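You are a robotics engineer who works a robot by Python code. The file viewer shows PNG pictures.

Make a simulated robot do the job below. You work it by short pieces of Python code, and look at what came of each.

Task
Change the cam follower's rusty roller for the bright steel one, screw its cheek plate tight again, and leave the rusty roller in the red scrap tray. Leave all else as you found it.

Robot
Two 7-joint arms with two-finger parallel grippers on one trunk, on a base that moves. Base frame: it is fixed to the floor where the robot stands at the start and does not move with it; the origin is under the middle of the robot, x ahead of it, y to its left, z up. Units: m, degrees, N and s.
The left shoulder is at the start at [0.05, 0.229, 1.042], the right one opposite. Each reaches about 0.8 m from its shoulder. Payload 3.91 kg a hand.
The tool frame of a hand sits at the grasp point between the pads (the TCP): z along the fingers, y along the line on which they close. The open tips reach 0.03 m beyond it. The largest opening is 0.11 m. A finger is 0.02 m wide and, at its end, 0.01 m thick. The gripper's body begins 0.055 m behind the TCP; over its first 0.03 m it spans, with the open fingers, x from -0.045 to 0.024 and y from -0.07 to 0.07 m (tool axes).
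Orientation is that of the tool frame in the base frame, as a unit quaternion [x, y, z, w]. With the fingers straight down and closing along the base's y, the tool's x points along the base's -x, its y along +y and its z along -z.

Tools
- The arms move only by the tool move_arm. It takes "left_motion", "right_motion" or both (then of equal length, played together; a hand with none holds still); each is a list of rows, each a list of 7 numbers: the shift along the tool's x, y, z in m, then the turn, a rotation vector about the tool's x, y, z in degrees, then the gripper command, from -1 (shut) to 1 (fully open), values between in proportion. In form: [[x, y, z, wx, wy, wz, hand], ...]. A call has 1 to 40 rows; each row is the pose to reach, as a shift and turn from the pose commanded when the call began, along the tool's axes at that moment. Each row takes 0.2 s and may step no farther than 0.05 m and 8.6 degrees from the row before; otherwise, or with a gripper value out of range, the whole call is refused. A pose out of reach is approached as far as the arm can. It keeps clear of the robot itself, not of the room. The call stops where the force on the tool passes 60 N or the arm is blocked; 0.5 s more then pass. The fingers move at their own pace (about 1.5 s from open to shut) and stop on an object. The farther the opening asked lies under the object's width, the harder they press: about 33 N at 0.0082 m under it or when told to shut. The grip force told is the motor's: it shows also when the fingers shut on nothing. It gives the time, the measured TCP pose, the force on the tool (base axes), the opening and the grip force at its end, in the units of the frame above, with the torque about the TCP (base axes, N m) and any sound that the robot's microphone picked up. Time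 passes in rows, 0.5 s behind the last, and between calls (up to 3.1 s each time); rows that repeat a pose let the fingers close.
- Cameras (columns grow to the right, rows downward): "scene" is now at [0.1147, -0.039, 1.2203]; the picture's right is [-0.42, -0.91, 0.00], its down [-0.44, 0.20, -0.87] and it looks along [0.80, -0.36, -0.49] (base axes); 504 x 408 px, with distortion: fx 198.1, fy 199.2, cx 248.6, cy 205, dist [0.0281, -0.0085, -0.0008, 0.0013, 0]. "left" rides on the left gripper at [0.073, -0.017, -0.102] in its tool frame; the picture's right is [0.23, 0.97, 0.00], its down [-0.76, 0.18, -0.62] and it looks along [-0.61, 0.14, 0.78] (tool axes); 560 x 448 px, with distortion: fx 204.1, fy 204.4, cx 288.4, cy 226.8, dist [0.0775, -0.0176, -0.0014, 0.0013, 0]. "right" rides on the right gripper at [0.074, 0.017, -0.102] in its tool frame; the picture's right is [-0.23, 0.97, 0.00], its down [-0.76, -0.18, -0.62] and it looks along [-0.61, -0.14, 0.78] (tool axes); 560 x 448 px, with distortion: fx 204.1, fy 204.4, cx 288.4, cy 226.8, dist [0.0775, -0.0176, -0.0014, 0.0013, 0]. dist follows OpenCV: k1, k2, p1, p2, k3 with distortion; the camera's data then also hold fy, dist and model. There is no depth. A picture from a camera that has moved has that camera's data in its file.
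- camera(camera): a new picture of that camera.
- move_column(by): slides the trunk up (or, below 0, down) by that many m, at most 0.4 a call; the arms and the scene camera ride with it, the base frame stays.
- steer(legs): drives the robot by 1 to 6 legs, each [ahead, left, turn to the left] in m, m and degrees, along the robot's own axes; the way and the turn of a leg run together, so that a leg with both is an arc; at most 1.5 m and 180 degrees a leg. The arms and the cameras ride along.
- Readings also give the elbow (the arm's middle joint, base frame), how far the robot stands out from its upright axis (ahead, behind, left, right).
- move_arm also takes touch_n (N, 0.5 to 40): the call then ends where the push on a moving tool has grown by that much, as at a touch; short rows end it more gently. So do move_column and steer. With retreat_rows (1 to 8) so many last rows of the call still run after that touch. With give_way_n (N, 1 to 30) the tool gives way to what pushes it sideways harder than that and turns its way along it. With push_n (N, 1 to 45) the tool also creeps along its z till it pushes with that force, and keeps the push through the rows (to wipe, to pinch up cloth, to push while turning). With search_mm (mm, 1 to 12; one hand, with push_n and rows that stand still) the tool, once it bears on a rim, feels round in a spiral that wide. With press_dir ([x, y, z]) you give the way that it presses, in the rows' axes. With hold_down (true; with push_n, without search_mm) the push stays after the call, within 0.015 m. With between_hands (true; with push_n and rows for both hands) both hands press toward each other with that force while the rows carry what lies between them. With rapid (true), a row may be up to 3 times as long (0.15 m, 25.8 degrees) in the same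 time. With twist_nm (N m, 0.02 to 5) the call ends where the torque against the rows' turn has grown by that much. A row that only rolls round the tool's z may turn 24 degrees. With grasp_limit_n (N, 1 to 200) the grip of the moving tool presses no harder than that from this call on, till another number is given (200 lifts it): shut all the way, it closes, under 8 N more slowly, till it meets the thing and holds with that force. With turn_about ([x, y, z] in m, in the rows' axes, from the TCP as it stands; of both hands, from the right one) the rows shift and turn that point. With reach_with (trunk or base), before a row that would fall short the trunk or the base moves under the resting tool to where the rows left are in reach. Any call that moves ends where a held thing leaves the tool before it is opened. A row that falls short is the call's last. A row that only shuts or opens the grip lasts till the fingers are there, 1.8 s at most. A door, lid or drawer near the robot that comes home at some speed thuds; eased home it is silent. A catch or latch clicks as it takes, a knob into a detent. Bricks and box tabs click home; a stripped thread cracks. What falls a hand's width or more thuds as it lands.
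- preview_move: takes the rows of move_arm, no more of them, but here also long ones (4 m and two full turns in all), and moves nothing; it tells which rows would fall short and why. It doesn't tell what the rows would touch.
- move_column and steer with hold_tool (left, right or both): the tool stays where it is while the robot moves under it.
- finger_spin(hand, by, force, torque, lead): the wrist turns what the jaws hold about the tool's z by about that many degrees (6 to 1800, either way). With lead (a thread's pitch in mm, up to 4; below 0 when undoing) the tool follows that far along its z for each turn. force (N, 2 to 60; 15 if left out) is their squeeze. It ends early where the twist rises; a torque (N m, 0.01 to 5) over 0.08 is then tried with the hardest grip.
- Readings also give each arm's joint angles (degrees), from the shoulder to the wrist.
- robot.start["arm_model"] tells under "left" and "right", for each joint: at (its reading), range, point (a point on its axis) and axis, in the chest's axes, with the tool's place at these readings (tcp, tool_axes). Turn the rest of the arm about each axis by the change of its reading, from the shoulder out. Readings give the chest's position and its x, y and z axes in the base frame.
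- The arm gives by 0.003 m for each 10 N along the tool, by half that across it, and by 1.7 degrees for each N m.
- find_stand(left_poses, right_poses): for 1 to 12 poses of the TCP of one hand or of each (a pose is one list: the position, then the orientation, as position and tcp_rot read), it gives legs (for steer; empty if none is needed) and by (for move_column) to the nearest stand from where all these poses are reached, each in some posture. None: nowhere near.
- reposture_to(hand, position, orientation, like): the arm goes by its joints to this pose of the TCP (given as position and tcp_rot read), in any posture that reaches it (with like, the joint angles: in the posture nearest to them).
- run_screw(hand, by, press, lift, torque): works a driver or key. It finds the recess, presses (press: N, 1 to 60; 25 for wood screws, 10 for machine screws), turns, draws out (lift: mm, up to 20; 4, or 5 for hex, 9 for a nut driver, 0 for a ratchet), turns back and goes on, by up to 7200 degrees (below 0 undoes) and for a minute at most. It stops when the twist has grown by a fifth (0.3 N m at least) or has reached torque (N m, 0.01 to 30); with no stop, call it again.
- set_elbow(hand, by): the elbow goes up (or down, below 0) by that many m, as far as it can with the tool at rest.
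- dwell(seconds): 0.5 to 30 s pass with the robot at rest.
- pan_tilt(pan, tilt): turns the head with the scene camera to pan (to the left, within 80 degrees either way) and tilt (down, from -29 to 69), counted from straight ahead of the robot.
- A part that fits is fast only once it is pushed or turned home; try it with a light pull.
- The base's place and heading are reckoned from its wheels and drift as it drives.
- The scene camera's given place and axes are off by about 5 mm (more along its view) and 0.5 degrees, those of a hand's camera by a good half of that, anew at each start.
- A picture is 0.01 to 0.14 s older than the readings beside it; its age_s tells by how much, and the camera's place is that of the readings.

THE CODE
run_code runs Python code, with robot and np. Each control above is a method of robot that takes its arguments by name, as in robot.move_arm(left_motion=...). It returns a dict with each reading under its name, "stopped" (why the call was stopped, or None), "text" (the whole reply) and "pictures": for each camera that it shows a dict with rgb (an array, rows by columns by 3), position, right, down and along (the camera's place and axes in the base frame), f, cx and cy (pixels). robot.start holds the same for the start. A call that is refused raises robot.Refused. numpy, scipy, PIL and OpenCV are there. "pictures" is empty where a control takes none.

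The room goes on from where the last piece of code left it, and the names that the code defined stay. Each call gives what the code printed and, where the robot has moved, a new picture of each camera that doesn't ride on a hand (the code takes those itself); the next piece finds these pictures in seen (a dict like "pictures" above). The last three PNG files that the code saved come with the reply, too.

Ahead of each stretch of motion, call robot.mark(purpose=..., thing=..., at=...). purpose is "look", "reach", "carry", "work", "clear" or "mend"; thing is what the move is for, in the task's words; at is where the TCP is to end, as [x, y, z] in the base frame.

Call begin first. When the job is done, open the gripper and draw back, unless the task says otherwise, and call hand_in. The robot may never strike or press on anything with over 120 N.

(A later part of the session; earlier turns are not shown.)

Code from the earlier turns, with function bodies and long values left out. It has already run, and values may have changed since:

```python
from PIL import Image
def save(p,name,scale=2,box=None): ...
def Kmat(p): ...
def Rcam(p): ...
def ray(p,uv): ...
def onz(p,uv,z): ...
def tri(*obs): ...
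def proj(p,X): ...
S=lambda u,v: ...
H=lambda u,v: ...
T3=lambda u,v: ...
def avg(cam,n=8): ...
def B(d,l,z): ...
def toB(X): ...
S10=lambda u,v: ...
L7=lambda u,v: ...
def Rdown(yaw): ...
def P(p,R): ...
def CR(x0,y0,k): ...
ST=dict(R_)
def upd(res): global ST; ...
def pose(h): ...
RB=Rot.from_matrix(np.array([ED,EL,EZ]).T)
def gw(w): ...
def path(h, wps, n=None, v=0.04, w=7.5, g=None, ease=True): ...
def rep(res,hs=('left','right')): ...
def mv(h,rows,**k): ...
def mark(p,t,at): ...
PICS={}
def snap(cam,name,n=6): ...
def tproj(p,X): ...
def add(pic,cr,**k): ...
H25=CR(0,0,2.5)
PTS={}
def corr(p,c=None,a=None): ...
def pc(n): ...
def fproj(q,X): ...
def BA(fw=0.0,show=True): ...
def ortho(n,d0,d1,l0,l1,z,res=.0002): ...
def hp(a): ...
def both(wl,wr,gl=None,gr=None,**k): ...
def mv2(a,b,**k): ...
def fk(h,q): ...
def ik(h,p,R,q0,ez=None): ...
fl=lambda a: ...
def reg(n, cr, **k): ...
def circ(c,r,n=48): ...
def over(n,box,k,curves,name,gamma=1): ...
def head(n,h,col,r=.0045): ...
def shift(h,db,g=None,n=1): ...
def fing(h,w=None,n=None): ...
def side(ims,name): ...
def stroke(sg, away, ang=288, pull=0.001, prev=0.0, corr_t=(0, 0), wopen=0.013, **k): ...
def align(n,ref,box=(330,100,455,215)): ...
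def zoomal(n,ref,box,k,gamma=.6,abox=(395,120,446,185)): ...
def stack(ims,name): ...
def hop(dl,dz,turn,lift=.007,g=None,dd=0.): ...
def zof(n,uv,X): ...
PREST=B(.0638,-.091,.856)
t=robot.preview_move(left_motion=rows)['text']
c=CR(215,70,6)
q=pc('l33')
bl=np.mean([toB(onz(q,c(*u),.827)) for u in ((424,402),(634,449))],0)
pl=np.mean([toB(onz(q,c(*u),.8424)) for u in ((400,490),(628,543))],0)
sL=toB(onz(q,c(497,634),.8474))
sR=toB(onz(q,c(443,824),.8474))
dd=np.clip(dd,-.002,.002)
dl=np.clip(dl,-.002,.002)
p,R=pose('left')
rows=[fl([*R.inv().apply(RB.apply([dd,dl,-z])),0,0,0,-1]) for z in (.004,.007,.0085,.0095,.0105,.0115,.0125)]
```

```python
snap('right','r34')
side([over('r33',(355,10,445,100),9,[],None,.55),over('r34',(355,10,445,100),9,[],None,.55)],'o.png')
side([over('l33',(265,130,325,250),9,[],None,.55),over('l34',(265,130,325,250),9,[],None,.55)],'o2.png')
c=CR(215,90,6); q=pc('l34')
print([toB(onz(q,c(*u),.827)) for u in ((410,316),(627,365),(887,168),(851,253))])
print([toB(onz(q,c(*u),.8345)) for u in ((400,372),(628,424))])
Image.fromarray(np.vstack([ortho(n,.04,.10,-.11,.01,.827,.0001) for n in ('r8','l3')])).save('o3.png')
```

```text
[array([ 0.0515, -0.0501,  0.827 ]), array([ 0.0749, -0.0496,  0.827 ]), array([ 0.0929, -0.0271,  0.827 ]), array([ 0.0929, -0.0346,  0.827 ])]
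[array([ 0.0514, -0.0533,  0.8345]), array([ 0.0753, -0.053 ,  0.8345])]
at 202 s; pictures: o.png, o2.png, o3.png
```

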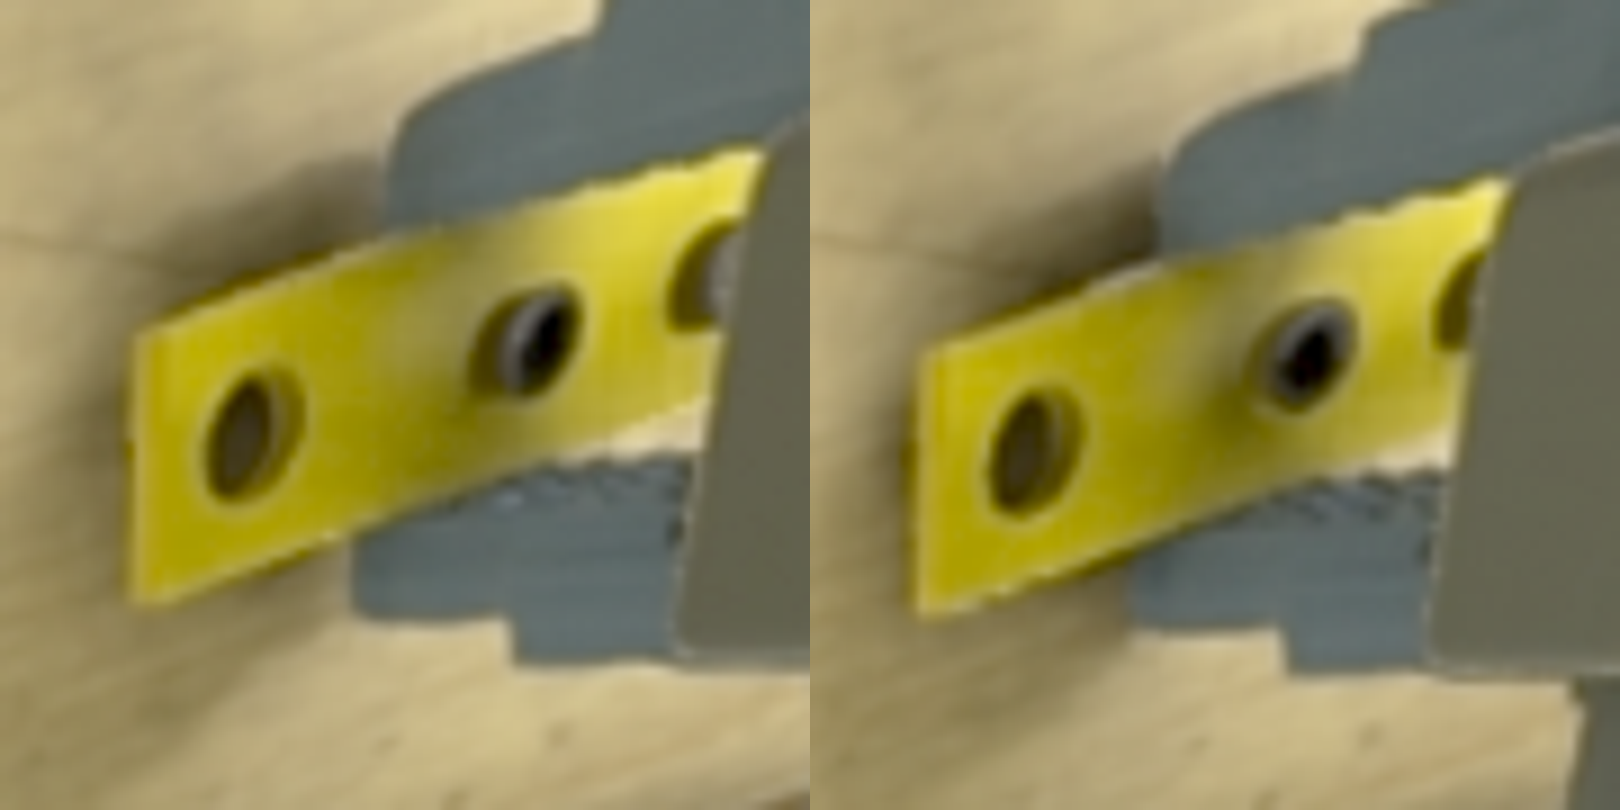

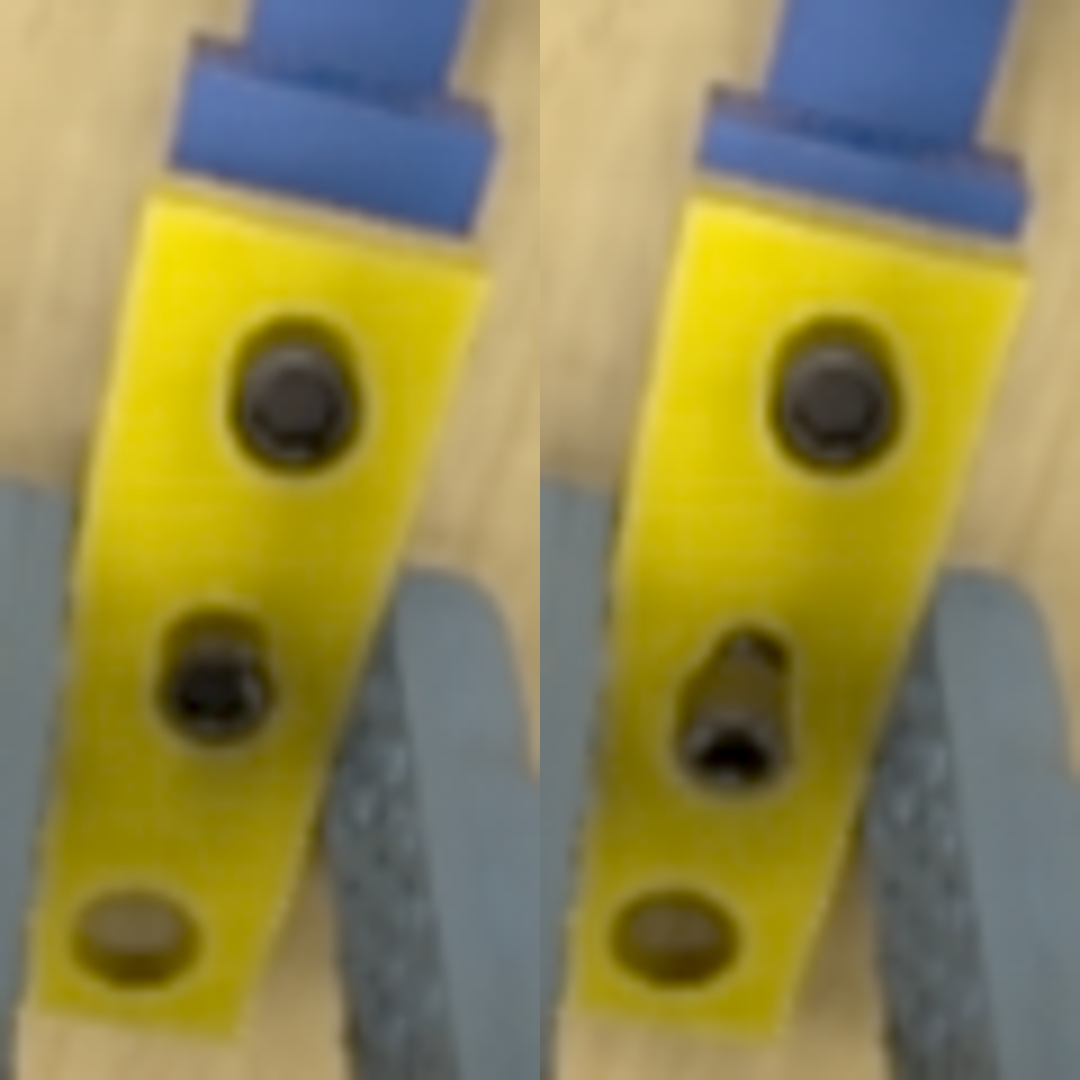

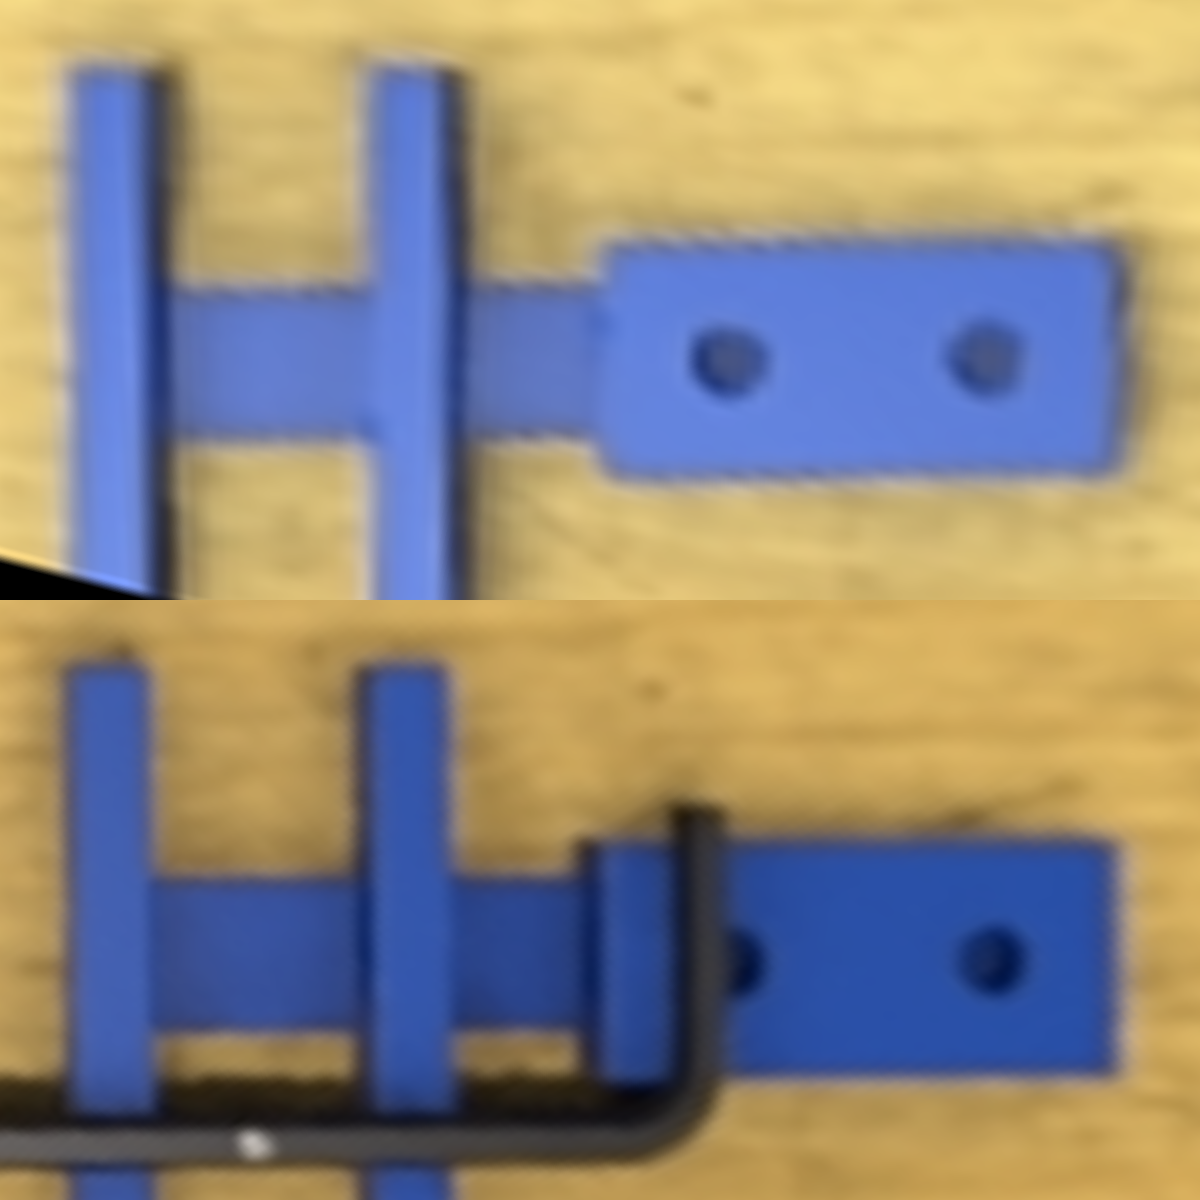

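```python
mv('left',shift('left',[-.0003,-.0018,0],n=2))
snap('left','l35'); snap('right','r35')
side([over('l34',(265,130,325,250),8,[],None,.55),over('l35',(265,130,325,250),8,[],None,.55),over('r35',(355,10,445,100),8,[],None,.55)],'o2.png')
```

```text
t 202.6 stopped None
left [ 0.0648 -0.0914  0.8599] x [-0.0032  1.      0.    ] z [ 0.  0. -1.] w 0.0236 22.0 F [-0.5  1.7  1.2] M [ 0.01  0.01 -0.02] 
   q [76.9, 7.4, -93.6, 114.8, 76.0, -90.7, 17.8] elbow [0.1377 0.2023 1.0473]
  >> left joints allow a turn about the tool's z of: [190.0, -160.0]
at 203 s; pictures: scene, o2.png
```

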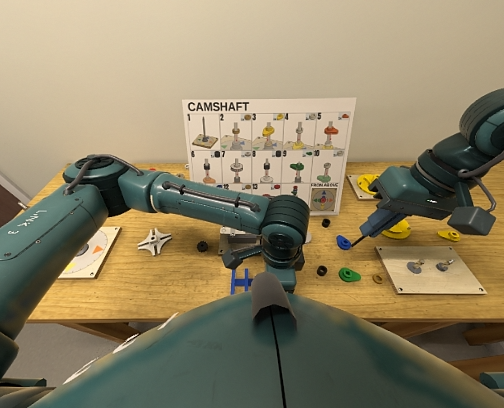

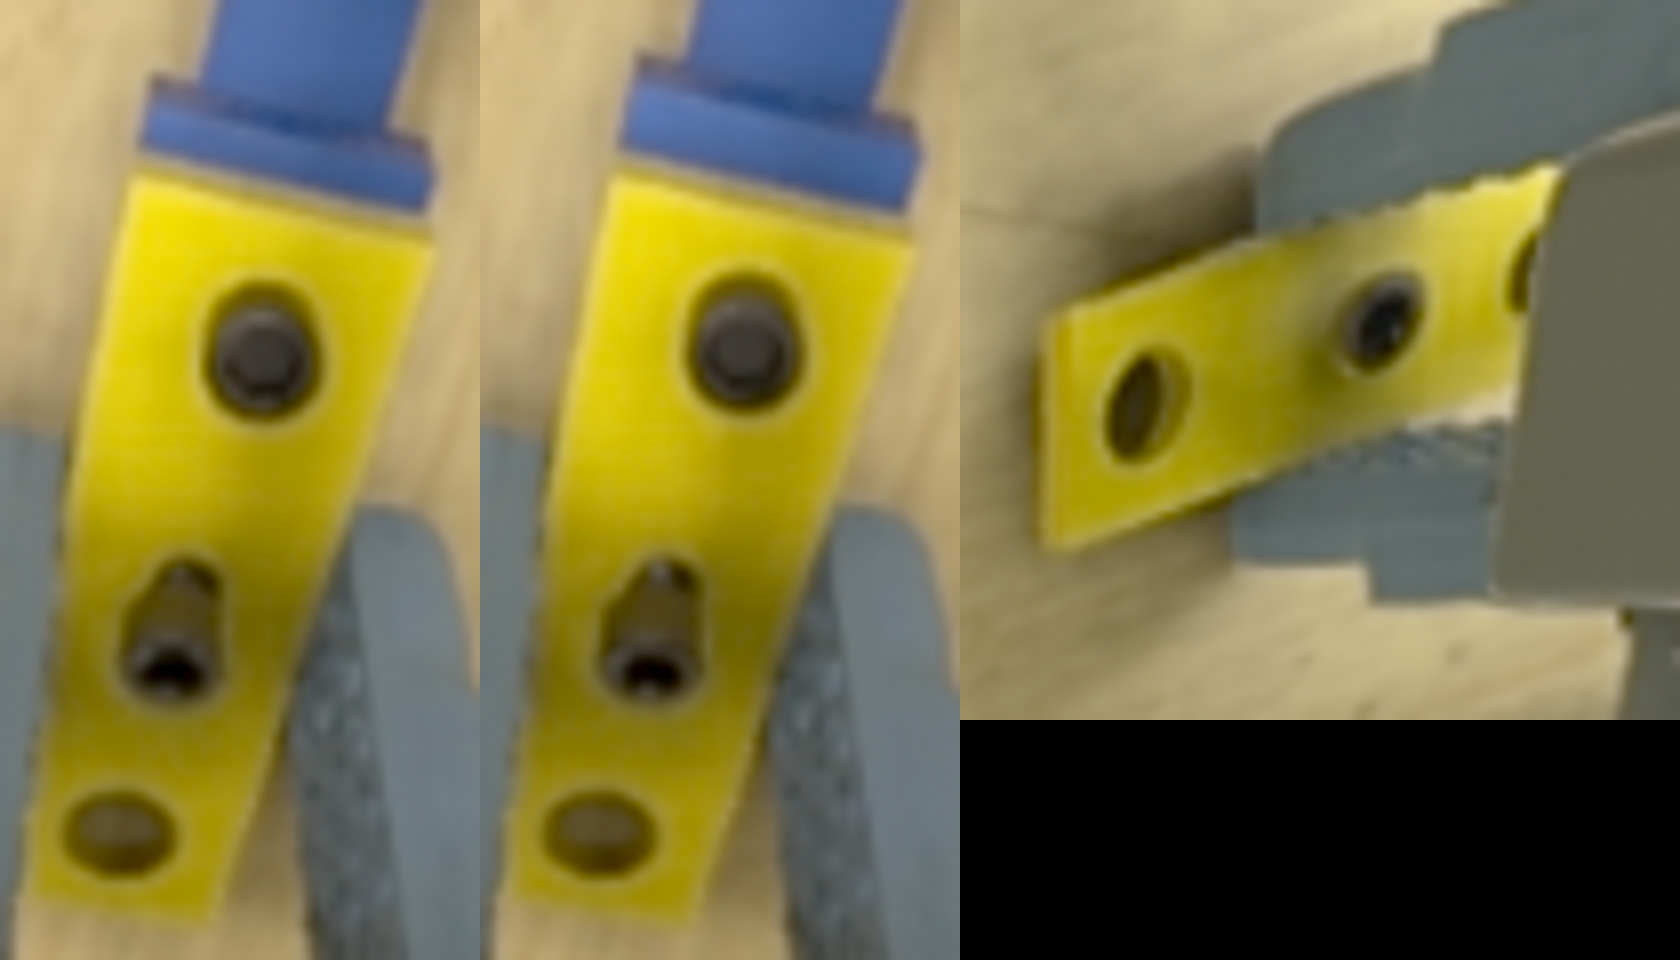

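```python
PLATE_PUT=pose('left')
mark('clear','cheek plate',pose('left')[0])
mv('left',[[0,0,0,0,0,0,gw(.044)]])
snap('left','l36'); snap('right','r36')
side([over('l35',(265,130,325,250),8,[],None,.55),over('l36',(265,130,325,250),8,[],None,.55),over('r36',(355,10,445,100),8,[],None,.55)],'o2.png')
print('back edge',toB(onz(pc('s2'),T3(300,434),.819)),toB(onz(pc('s2'),T3(500,434),.819)),toB(onz(pc('l12'),H25(1300,415),.819)),toB(onz(pc('l12'),H25(1100,618),.819)))
print('card foot back',toB(onz(pc('l12'),H25(1078,540),.819)))
for u in ((1098,117),(1241,184),(1062,401),(948,358)): print(toB(onz(pc('l12'),H25(*u),.84)))
over('r34',(380,120,490,190),12,[(circ(PTS['pin']*[1,1,0]+[0,0,z],.016),'cyan') for z in (.867,.878)]+[(circ(PTS['pin'],.005),'red')],'o.png',.8)
```

```text
t 203.4 stopped None
left [ 0.0649 -0.0915  0.8599] x [-0.0132  0.9999  0.    ] z [ 0.  0. -1.] w 0.0445 0.1 F [-0.3  0.3 -0.3] M [-0.01  0.03  0.  ] 
   q [76.8, 7.4, -93.5, 114.8, 76.0, -90.8, 18.3] elbow [0.1377 0.2023 1.0473]
  >> left joints allow a turn about the tool's z of: [190.0, -160.0]
back edge [0.5108 0.4853 0.819 ] [0.5112 0.2536 0.819 ] [0.5092 0.2291 0.819 ] [0.5115 0.0617 0.819 ]
card foot back [0.447  0.1244 0.819 ]
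[0.2979 0.3162 0.84  ]
[0.3703 0.3097 0.84  ]
[0.3582 0.2141 0.84  ]
[0.2873 0.2219 0.84  ]
at 203 s; pictures: scene, o2.png, o.png
```

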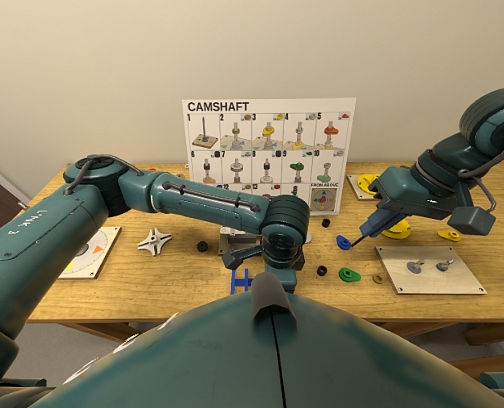

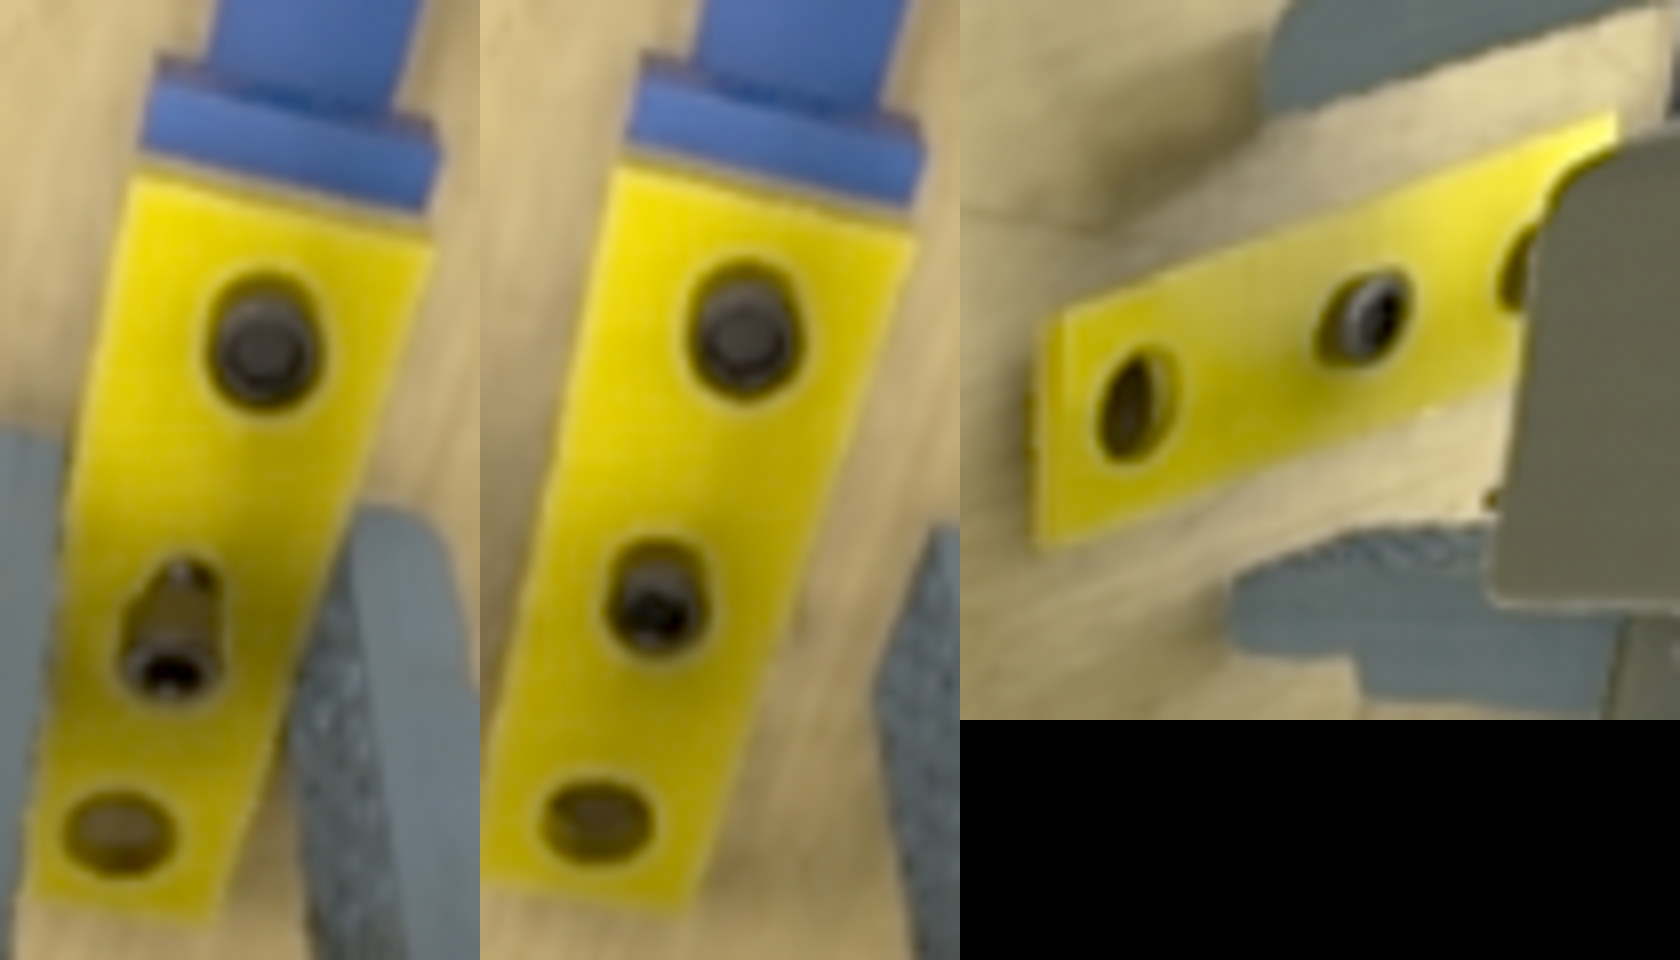

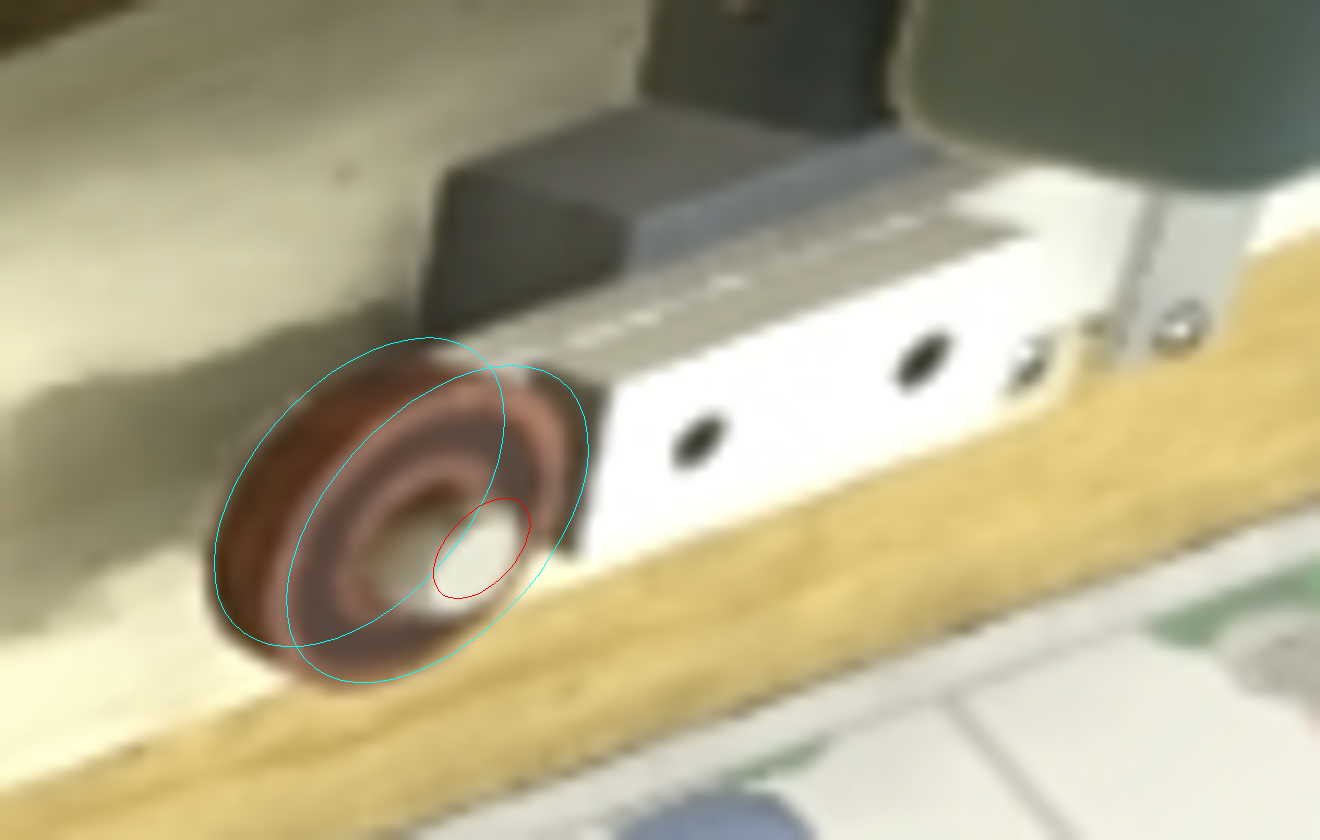

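```python
PRO=B(.1740,-.0911,.8985)
mark('reach','rusty roller',PRO)
Rq=Rdown(-89.7)
mv('left',path('left',[(B(.066,-.0915,.885),Rq),(B(.115,-.0913,.928),Rq),(B(.173,-.0911,.923),Rq),(PRO,Rq)],v=.022))
snap('left','l37')
mv('left',[[0,0,0,0,0,0,-1]],grasp_limit_n=25)
snap('left','l38'); snap('right','r38'); ROLL_PICK=pose('left')
side([over('l37',(235,115,345,255),6,[],None,.7),over('l38',(235,115,345,255),6,[],None,.7)],'o.png'); over('r38',(380,120,490,200),9,[],'o2.png',.7)
```

```text
t 205.8 stopped None
left [ 0.1727 -0.0908  0.8973] x [-0.0032  1.     -0.0028] z [ 0.0004 -0.0028 -1.    ] w 0.0445 0.1 F [ 1.  -0.   0.2] M [-0.02 -0.01  0.01] 
   q [81.1, 8.6, -86.6, 96.9, 81.5, -93.0, -2.2] elbow [0.1401 0.2069 1.0713]
  >> left joints allow a turn about the tool's z of: [170.0, -180.0]
t 206.9 stopped None
left [ 0.1748 -0.0906  0.8982] x [ 0.0012  1.     -0.002 ] z [ 0.006  -0.0021 -1.    ] w 0.0312 23.0 F [ 4.1 -0.1  0.2] M [ 0.01 -0.08  0.05] 
   q [81.2, 8.7, -86.6, 97.1, 81.2, -93.0, -2.2] elbow [0.1407 0.2083 1.0747]
  >> left joints allow a turn about the tool's z of: [170.0, -180.0]
at 207 s; pictures: scene, o.png, o2.png
```

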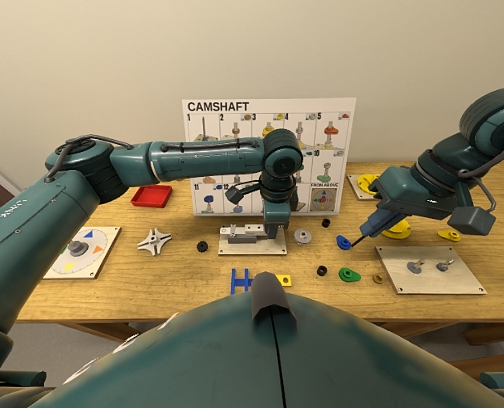

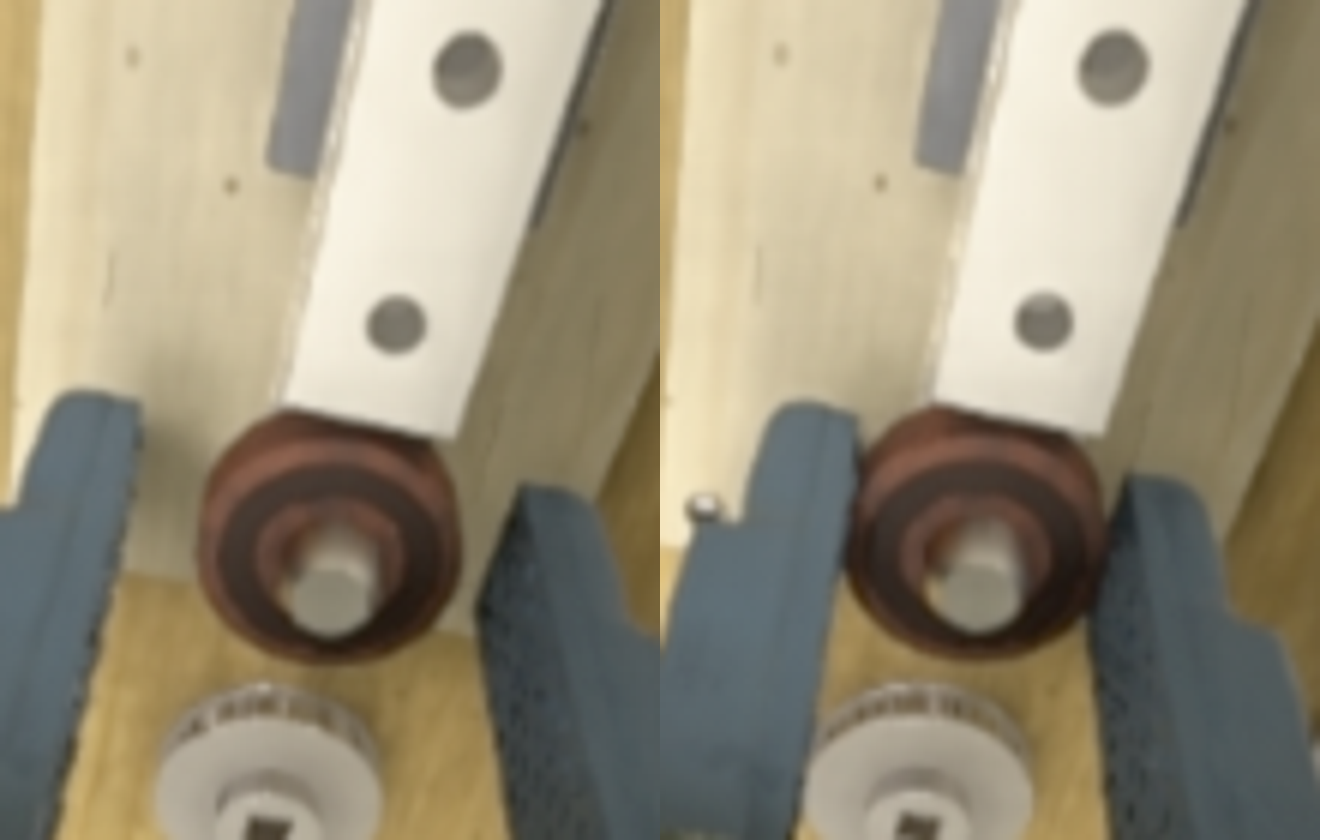

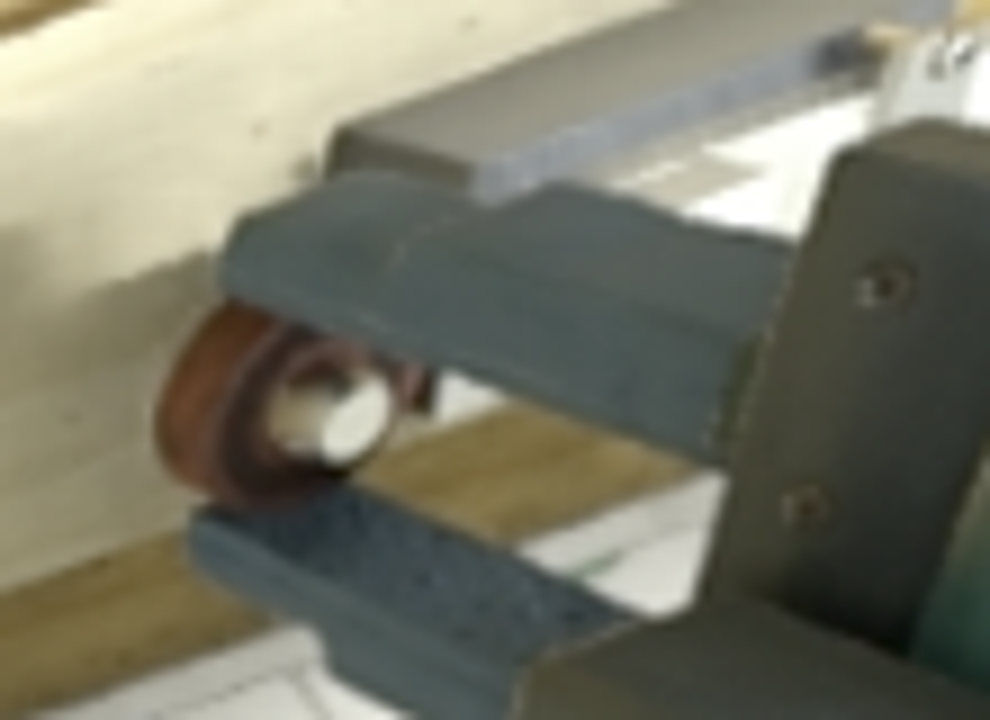

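```python
PTR=B(.327,.25,.853)
mark('carry','rusty roller',PTR)
p,R=pose('left')
rows=[fl([*R.inv().apply(RB.apply([.0014,0,z])),0,0,0,-1]) for z in (.001,.005,.01,.015,.02,.025)]
mv('left',rows,touch_n=10)
snap('left','l39'); snap('right','r39')
side([over('l39',(235,115,345,255),6,[],None,.7),over('r39',(380,110,510,210),7,[],None,.7)],'o.png')
b=onz(pc('s2'),T3(165,692),.832); print(toB(b),zof('s8',H25(60,517),b))
ROD=B(*zof('s8',H25(60,517),b))
def rodgap(q=None):
    _,_,pts=fk('left',ST['left_joint angles'] if q is None else q)
    X=np.vstack([np.linspace(pts[1],pts[3],30),np.linspace(pts[3],pts[5],30)]); Y=np.linspace(ROD,ROD-[0,0,.17],18)
    return np.linalg.norm(X[:,None]-Y[None],axis=2).min()
for ez in (1.03,1.06,1.1,1.15,1.2):
    q,e=ik('left',PTR,Rdown(-70),np.array(ST['left_joint angles']),ez); print(ez,q.round(0),round(e,2),toB(fk('left',q)[2][3]),rodgap(q))
```

```text
t 208.5 stopped None
left [ 0.1741 -0.0923  0.9233] x [ 0.0024  1.     -0.0008] z [ 0.0044 -0.0008 -1.    ] w 0.0312 23.0 F [-0.2  0.4 -0.9] M [ 0.03  0.02 -0.01] 
   q [83.3, 8.6, -84.4, 97.2, 83.7, -95.3, -2.3] elbow [0.142  0.2082 1.0871]
  >> left joints allow a turn about the tool's z of: [170.0, -180.0]
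[0.1422 0.3898 0.832 ] [0.1424 0.3897 1.0005]
1.03 [ 65.  43. -64.  77.  71. -94. -41.] 0.0 [0.0558 0.3791 1.0302] 0.05711758800895279
1.06 [ 73.  45. -78.  77.  79. -87. -39.] 0.0 [0.0596 0.3864 1.0601] 0.06868778745641418
1.1 [ 85.  46. -97.  77.  89. -79. -38.] 0.0 [0.0658 0.3877 1.0999] 0.0928419833527925
1.15 [  99.   42. -120.   77.  103.  -68.  -39.] 0.0 [0.0756 0.3758 1.1497] 0.12768654980541722
1.2 [ 110.   34. -143.   77.  120.  -57.  -45.] 0.0 [0.0881 0.3443 1.1994] 0.16446841336587933
at 209 s; pictures: scene, o.png
```

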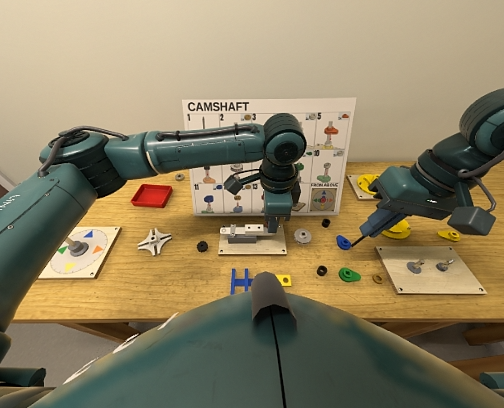

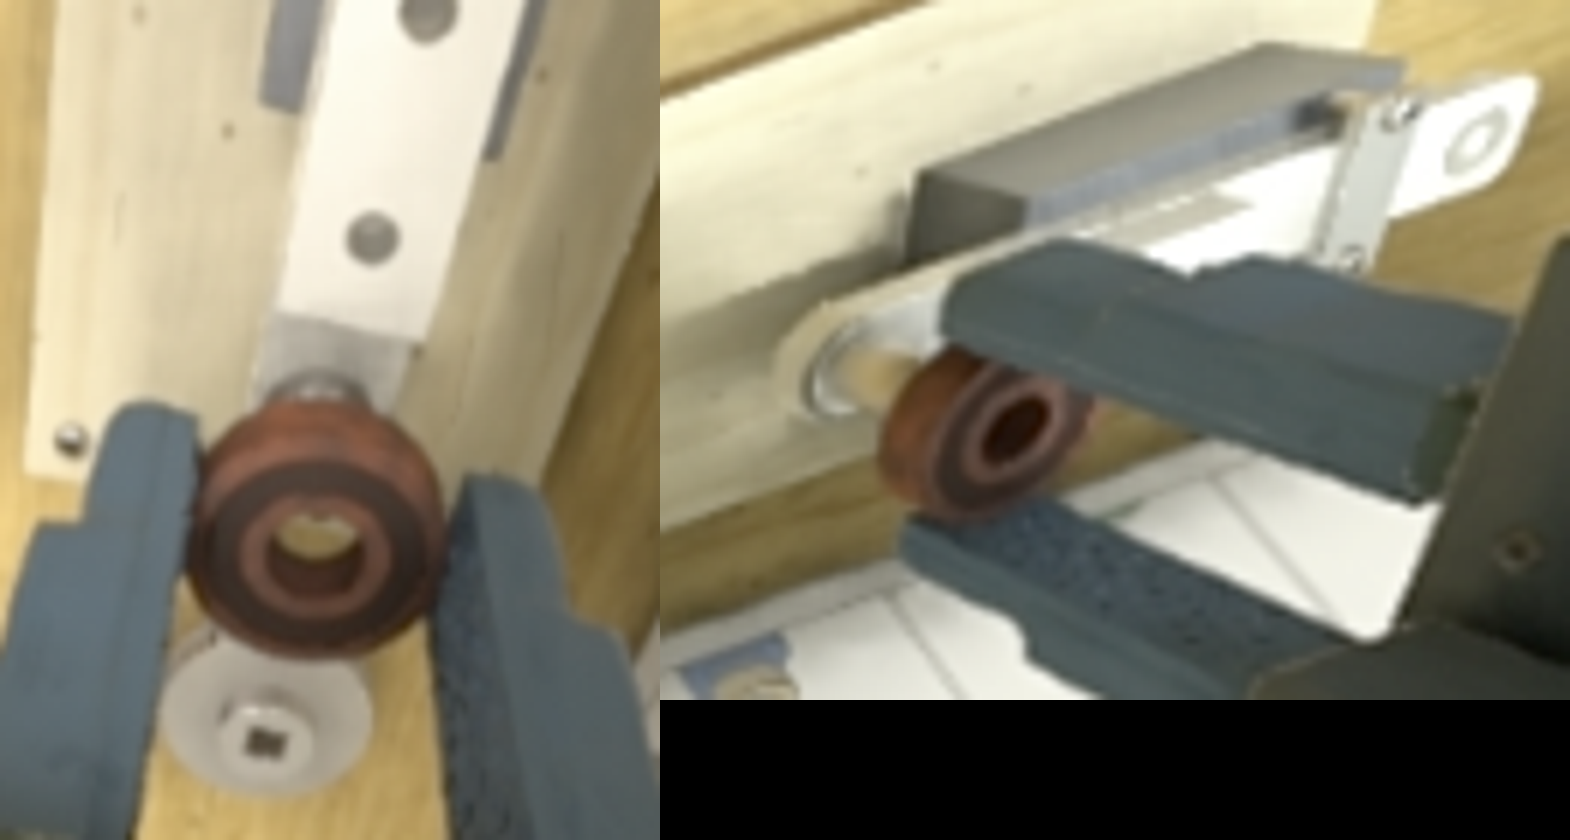

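```python
PTR=B(.3285,.258,.853)
mark('carry','rusty roller',PTR)
res=upd(robot.set_elbow(hand='left',by=.12)); rep(res,('left',))
rows=path('left',[(B(.18,.08,.975),Rdown(-55)),(B(.245,.215,.97),Rdown(-26)),(B(.3285,.258,.93),Rdown(-6))])
t=robot.preview_move(left_motion=rows)['text']; print(t)
if t.startswith('every'):
    mv('left',rows); print(rodgap())
    snap('left','l40'); save(PICS['l40'],'l.png',2.5)
```

```text
t 209.8 stopped None
left [ 0.1745 -0.0922  0.9228] x [ 0.0024  1.     -0.0008] z [ 0.0044 -0.0008 -1.    ] w 0.0312 23.0 F [ 0.2  0.1 -0.5] M [-0.01  0.02  0.02] 
   q [107.1, 5.6, -109.7, 97.2, 105.3, -70.7, -4.2] elbow [0.1331 0.1927 1.2046]
every row is in reach
t 212.9 stopped None
left [0.3286 0.2595 0.9301] x [-0.9949  0.1009  0.0004] z [-0.0002  0.002  -1.    ] w 0.0312 22.6 F [ 0.3  0.2 -0.7] M [-0.01  0.05  0.01] 
   q [109.9, 43.0, -123.1, 78.0, 108.6, -75.0, 22.4] elbow [0.0616 0.3808 1.1962]
  >> left joints allow a turn about the tool's z of: [190.0, -150.0]
0.1759318769257667
at 213 s; pictures: scene, l.png
```

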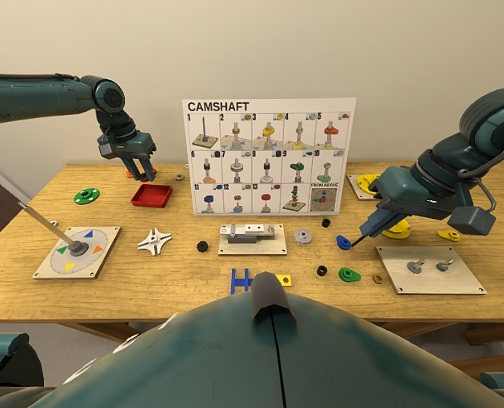

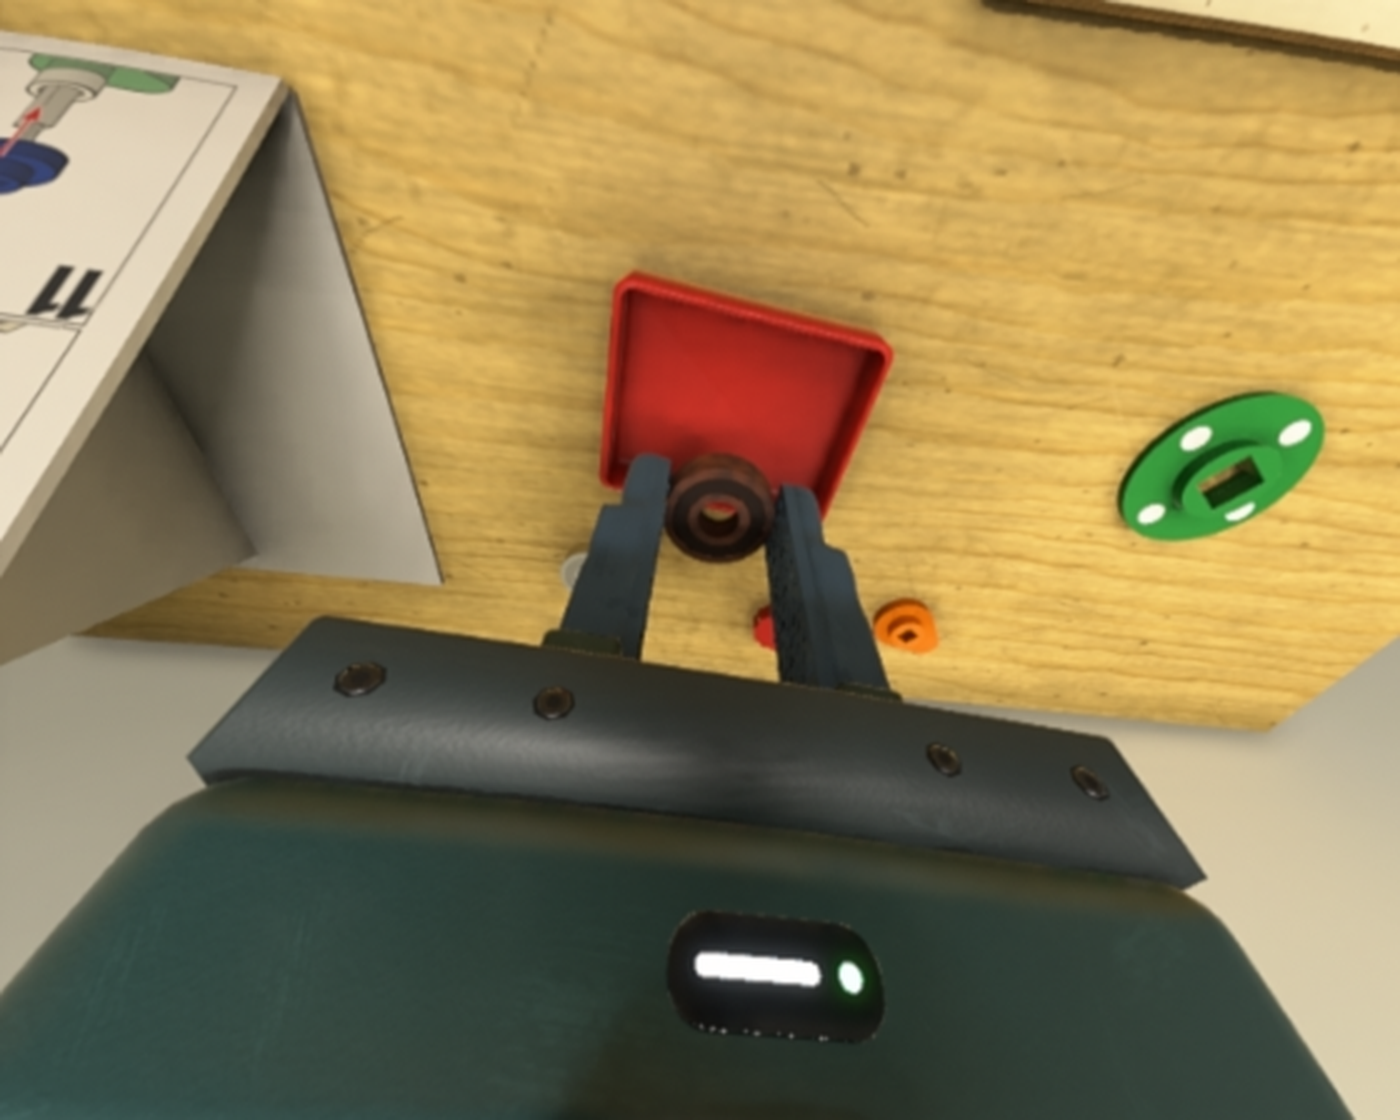

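```python
for a,b in (((1098,117),(887,350)),((1062,401),(606,484)),((948,358),(622,285))):
    x,e=tri((pc('l12'),H25(*a)),(pc('l40'),H25(*b))); print(toB(x),e)
PTR=B(.3285,.264,.8535)
mark('carry','rusty roller',PTR)
mv('left',path('left',[(PTR+[0,0,.012],Rdown(-6))],v=.025)); print(rodgap())
if rodgap()>.09:
    res=mv('left',shift('left',[0,0,-.015],n=6),touch_n=3); print(rodgap())
    mark('clear','rusty roller',PTR+[0,0,.05])
    mv('left',[[0,0,0,0,0,0,gw(.046)]])
    snap('left','l41'); save(PICS['l41'],'l.png',2.5)
    PST=B(.4235,.206,.851)
    rows=path('left',[(PTR+[0,0,.03],Rdown(-6)),(B(.375,.235,.9),Rdown(-16)),(PST+[0,0,.035],Rdown(-25)),(PST,Rdown(-25))],v=.025)
    print(robot.preview_move(left_motion=rows)['text'])
```

```text
[0.2941 0.3145 0.8457] [0.0011 0.0011]
[0.3667 0.2129 0.8289] [0.0014 0.0014]
[0.2858 0.2229 0.8433] [0.0004 0.0004]
t 214.3 stopped None
left [0.3266 0.2638 0.8663] x [-0.9947  0.1029  0.0023] z [-0.0022  0.0018 -1.    ] w 0.0312 22.8 F [ 0.   0.  -1.2] M [-0.    0.01  0.  ] 
   q [102.1, 42.8, -123.1, 76.5, 105.3, -68.5, 22.3] elbow [0.0684 0.378  1.1616]
  >> left joints allow a turn about the tool's z of: [190.0, -150.0]
0.13573947031750608
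t 216.2 stopped stopped in row 6 (left hand): the force on the tool changed by as much as was asked; the commanded pose now lies on the row's line, as far along as the tool got
left [0.3274 0.2646 0.8546] x [-0.9947  0.1029  0.0004] z [-0.0002  0.002  -1.    ] w 0.0312 22.8 F [0.8 0.1 0.8] M [0.01 0.   0.  ] 
   q [100.5, 42.6, -122.9, 76.0, 104.6, -67.4, 22.3] elbow [0.0724 0.3751 1.1555]
  >> left joints allow a turn about the tool's z of: [190.0, -150.0]
  >> stopped in row 6 (left hand): the force on the tool changed by as much as was asked; the commanded pose now lies on the row's line, as far along as the tool got
0.1285083997566534
t 216.8 stopped None
left [0.3274 0.2646 0.8546] x [-0.9947  0.1029  0.0004] z [-0.0002  0.002  -1.    ] w 0.0461 0.1 F [-0.2 -0.3  0. ] M [-0.02 -0.04 -0.01] 
   q [100.5, 42.5, -122.9, 76.0, 104.6, -67.4, 22.3] elbow [0.0724 0.3751 1.1555]
  >> left joints allow a turn about the tool's z of: [190.0, -150.0]
every row is in reach
at 217 s; pictures: scene, l.png
```

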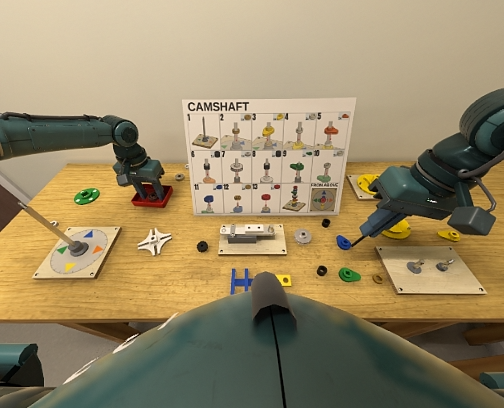

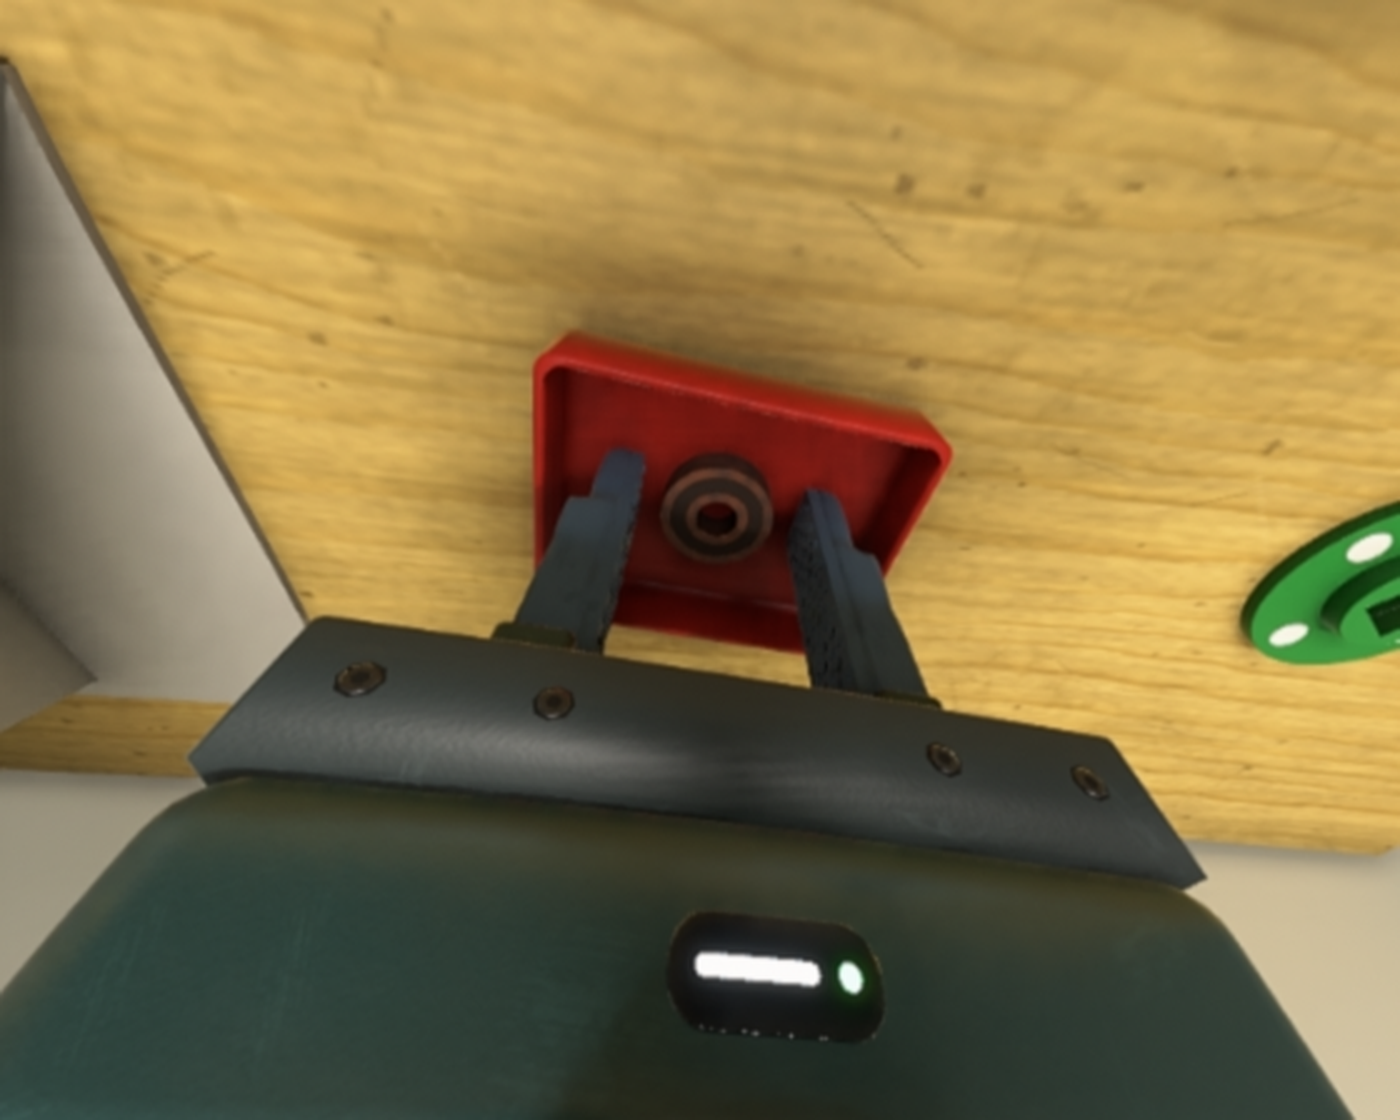

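```python
mark('reach','bright steel roller',PST)
mv('left',path('left',[(PTR+[0,0,.032],Rdown(-6)),(B(.375,.235,.902),Rdown(-16)),(PST+[0,0,.03],Rdown(-25))],v=.025)); print(rodgap())
snap('left','l42'); save(PICS['l42'],'l.png',2); over('l42',(235,125,345,235),10,[(circ(B(.4235,.206,.829),.016),'red')],'o.png',.9)
```

```text
t 218.8 stopped None
left [0.4229 0.2052 0.8798] x [-0.9049  0.4257  0.0024] z [-0.0043 -0.0036 -1.    ] w 0.0461 0.0 F [ 1.2 -0.7  0.4] M [-0.01 -0.01  0.  ] 
   q [92.3, 18.8, -114.8, 36.5, 111.3, -78.0, -10.3] elbow [0.136  0.2659 1.1241]
  >> left joints allow a turn about the tool's z of: [160.0, -180.0]
0.17868456773462904
at 219 s; pictures: scene, l.png, o.png
```

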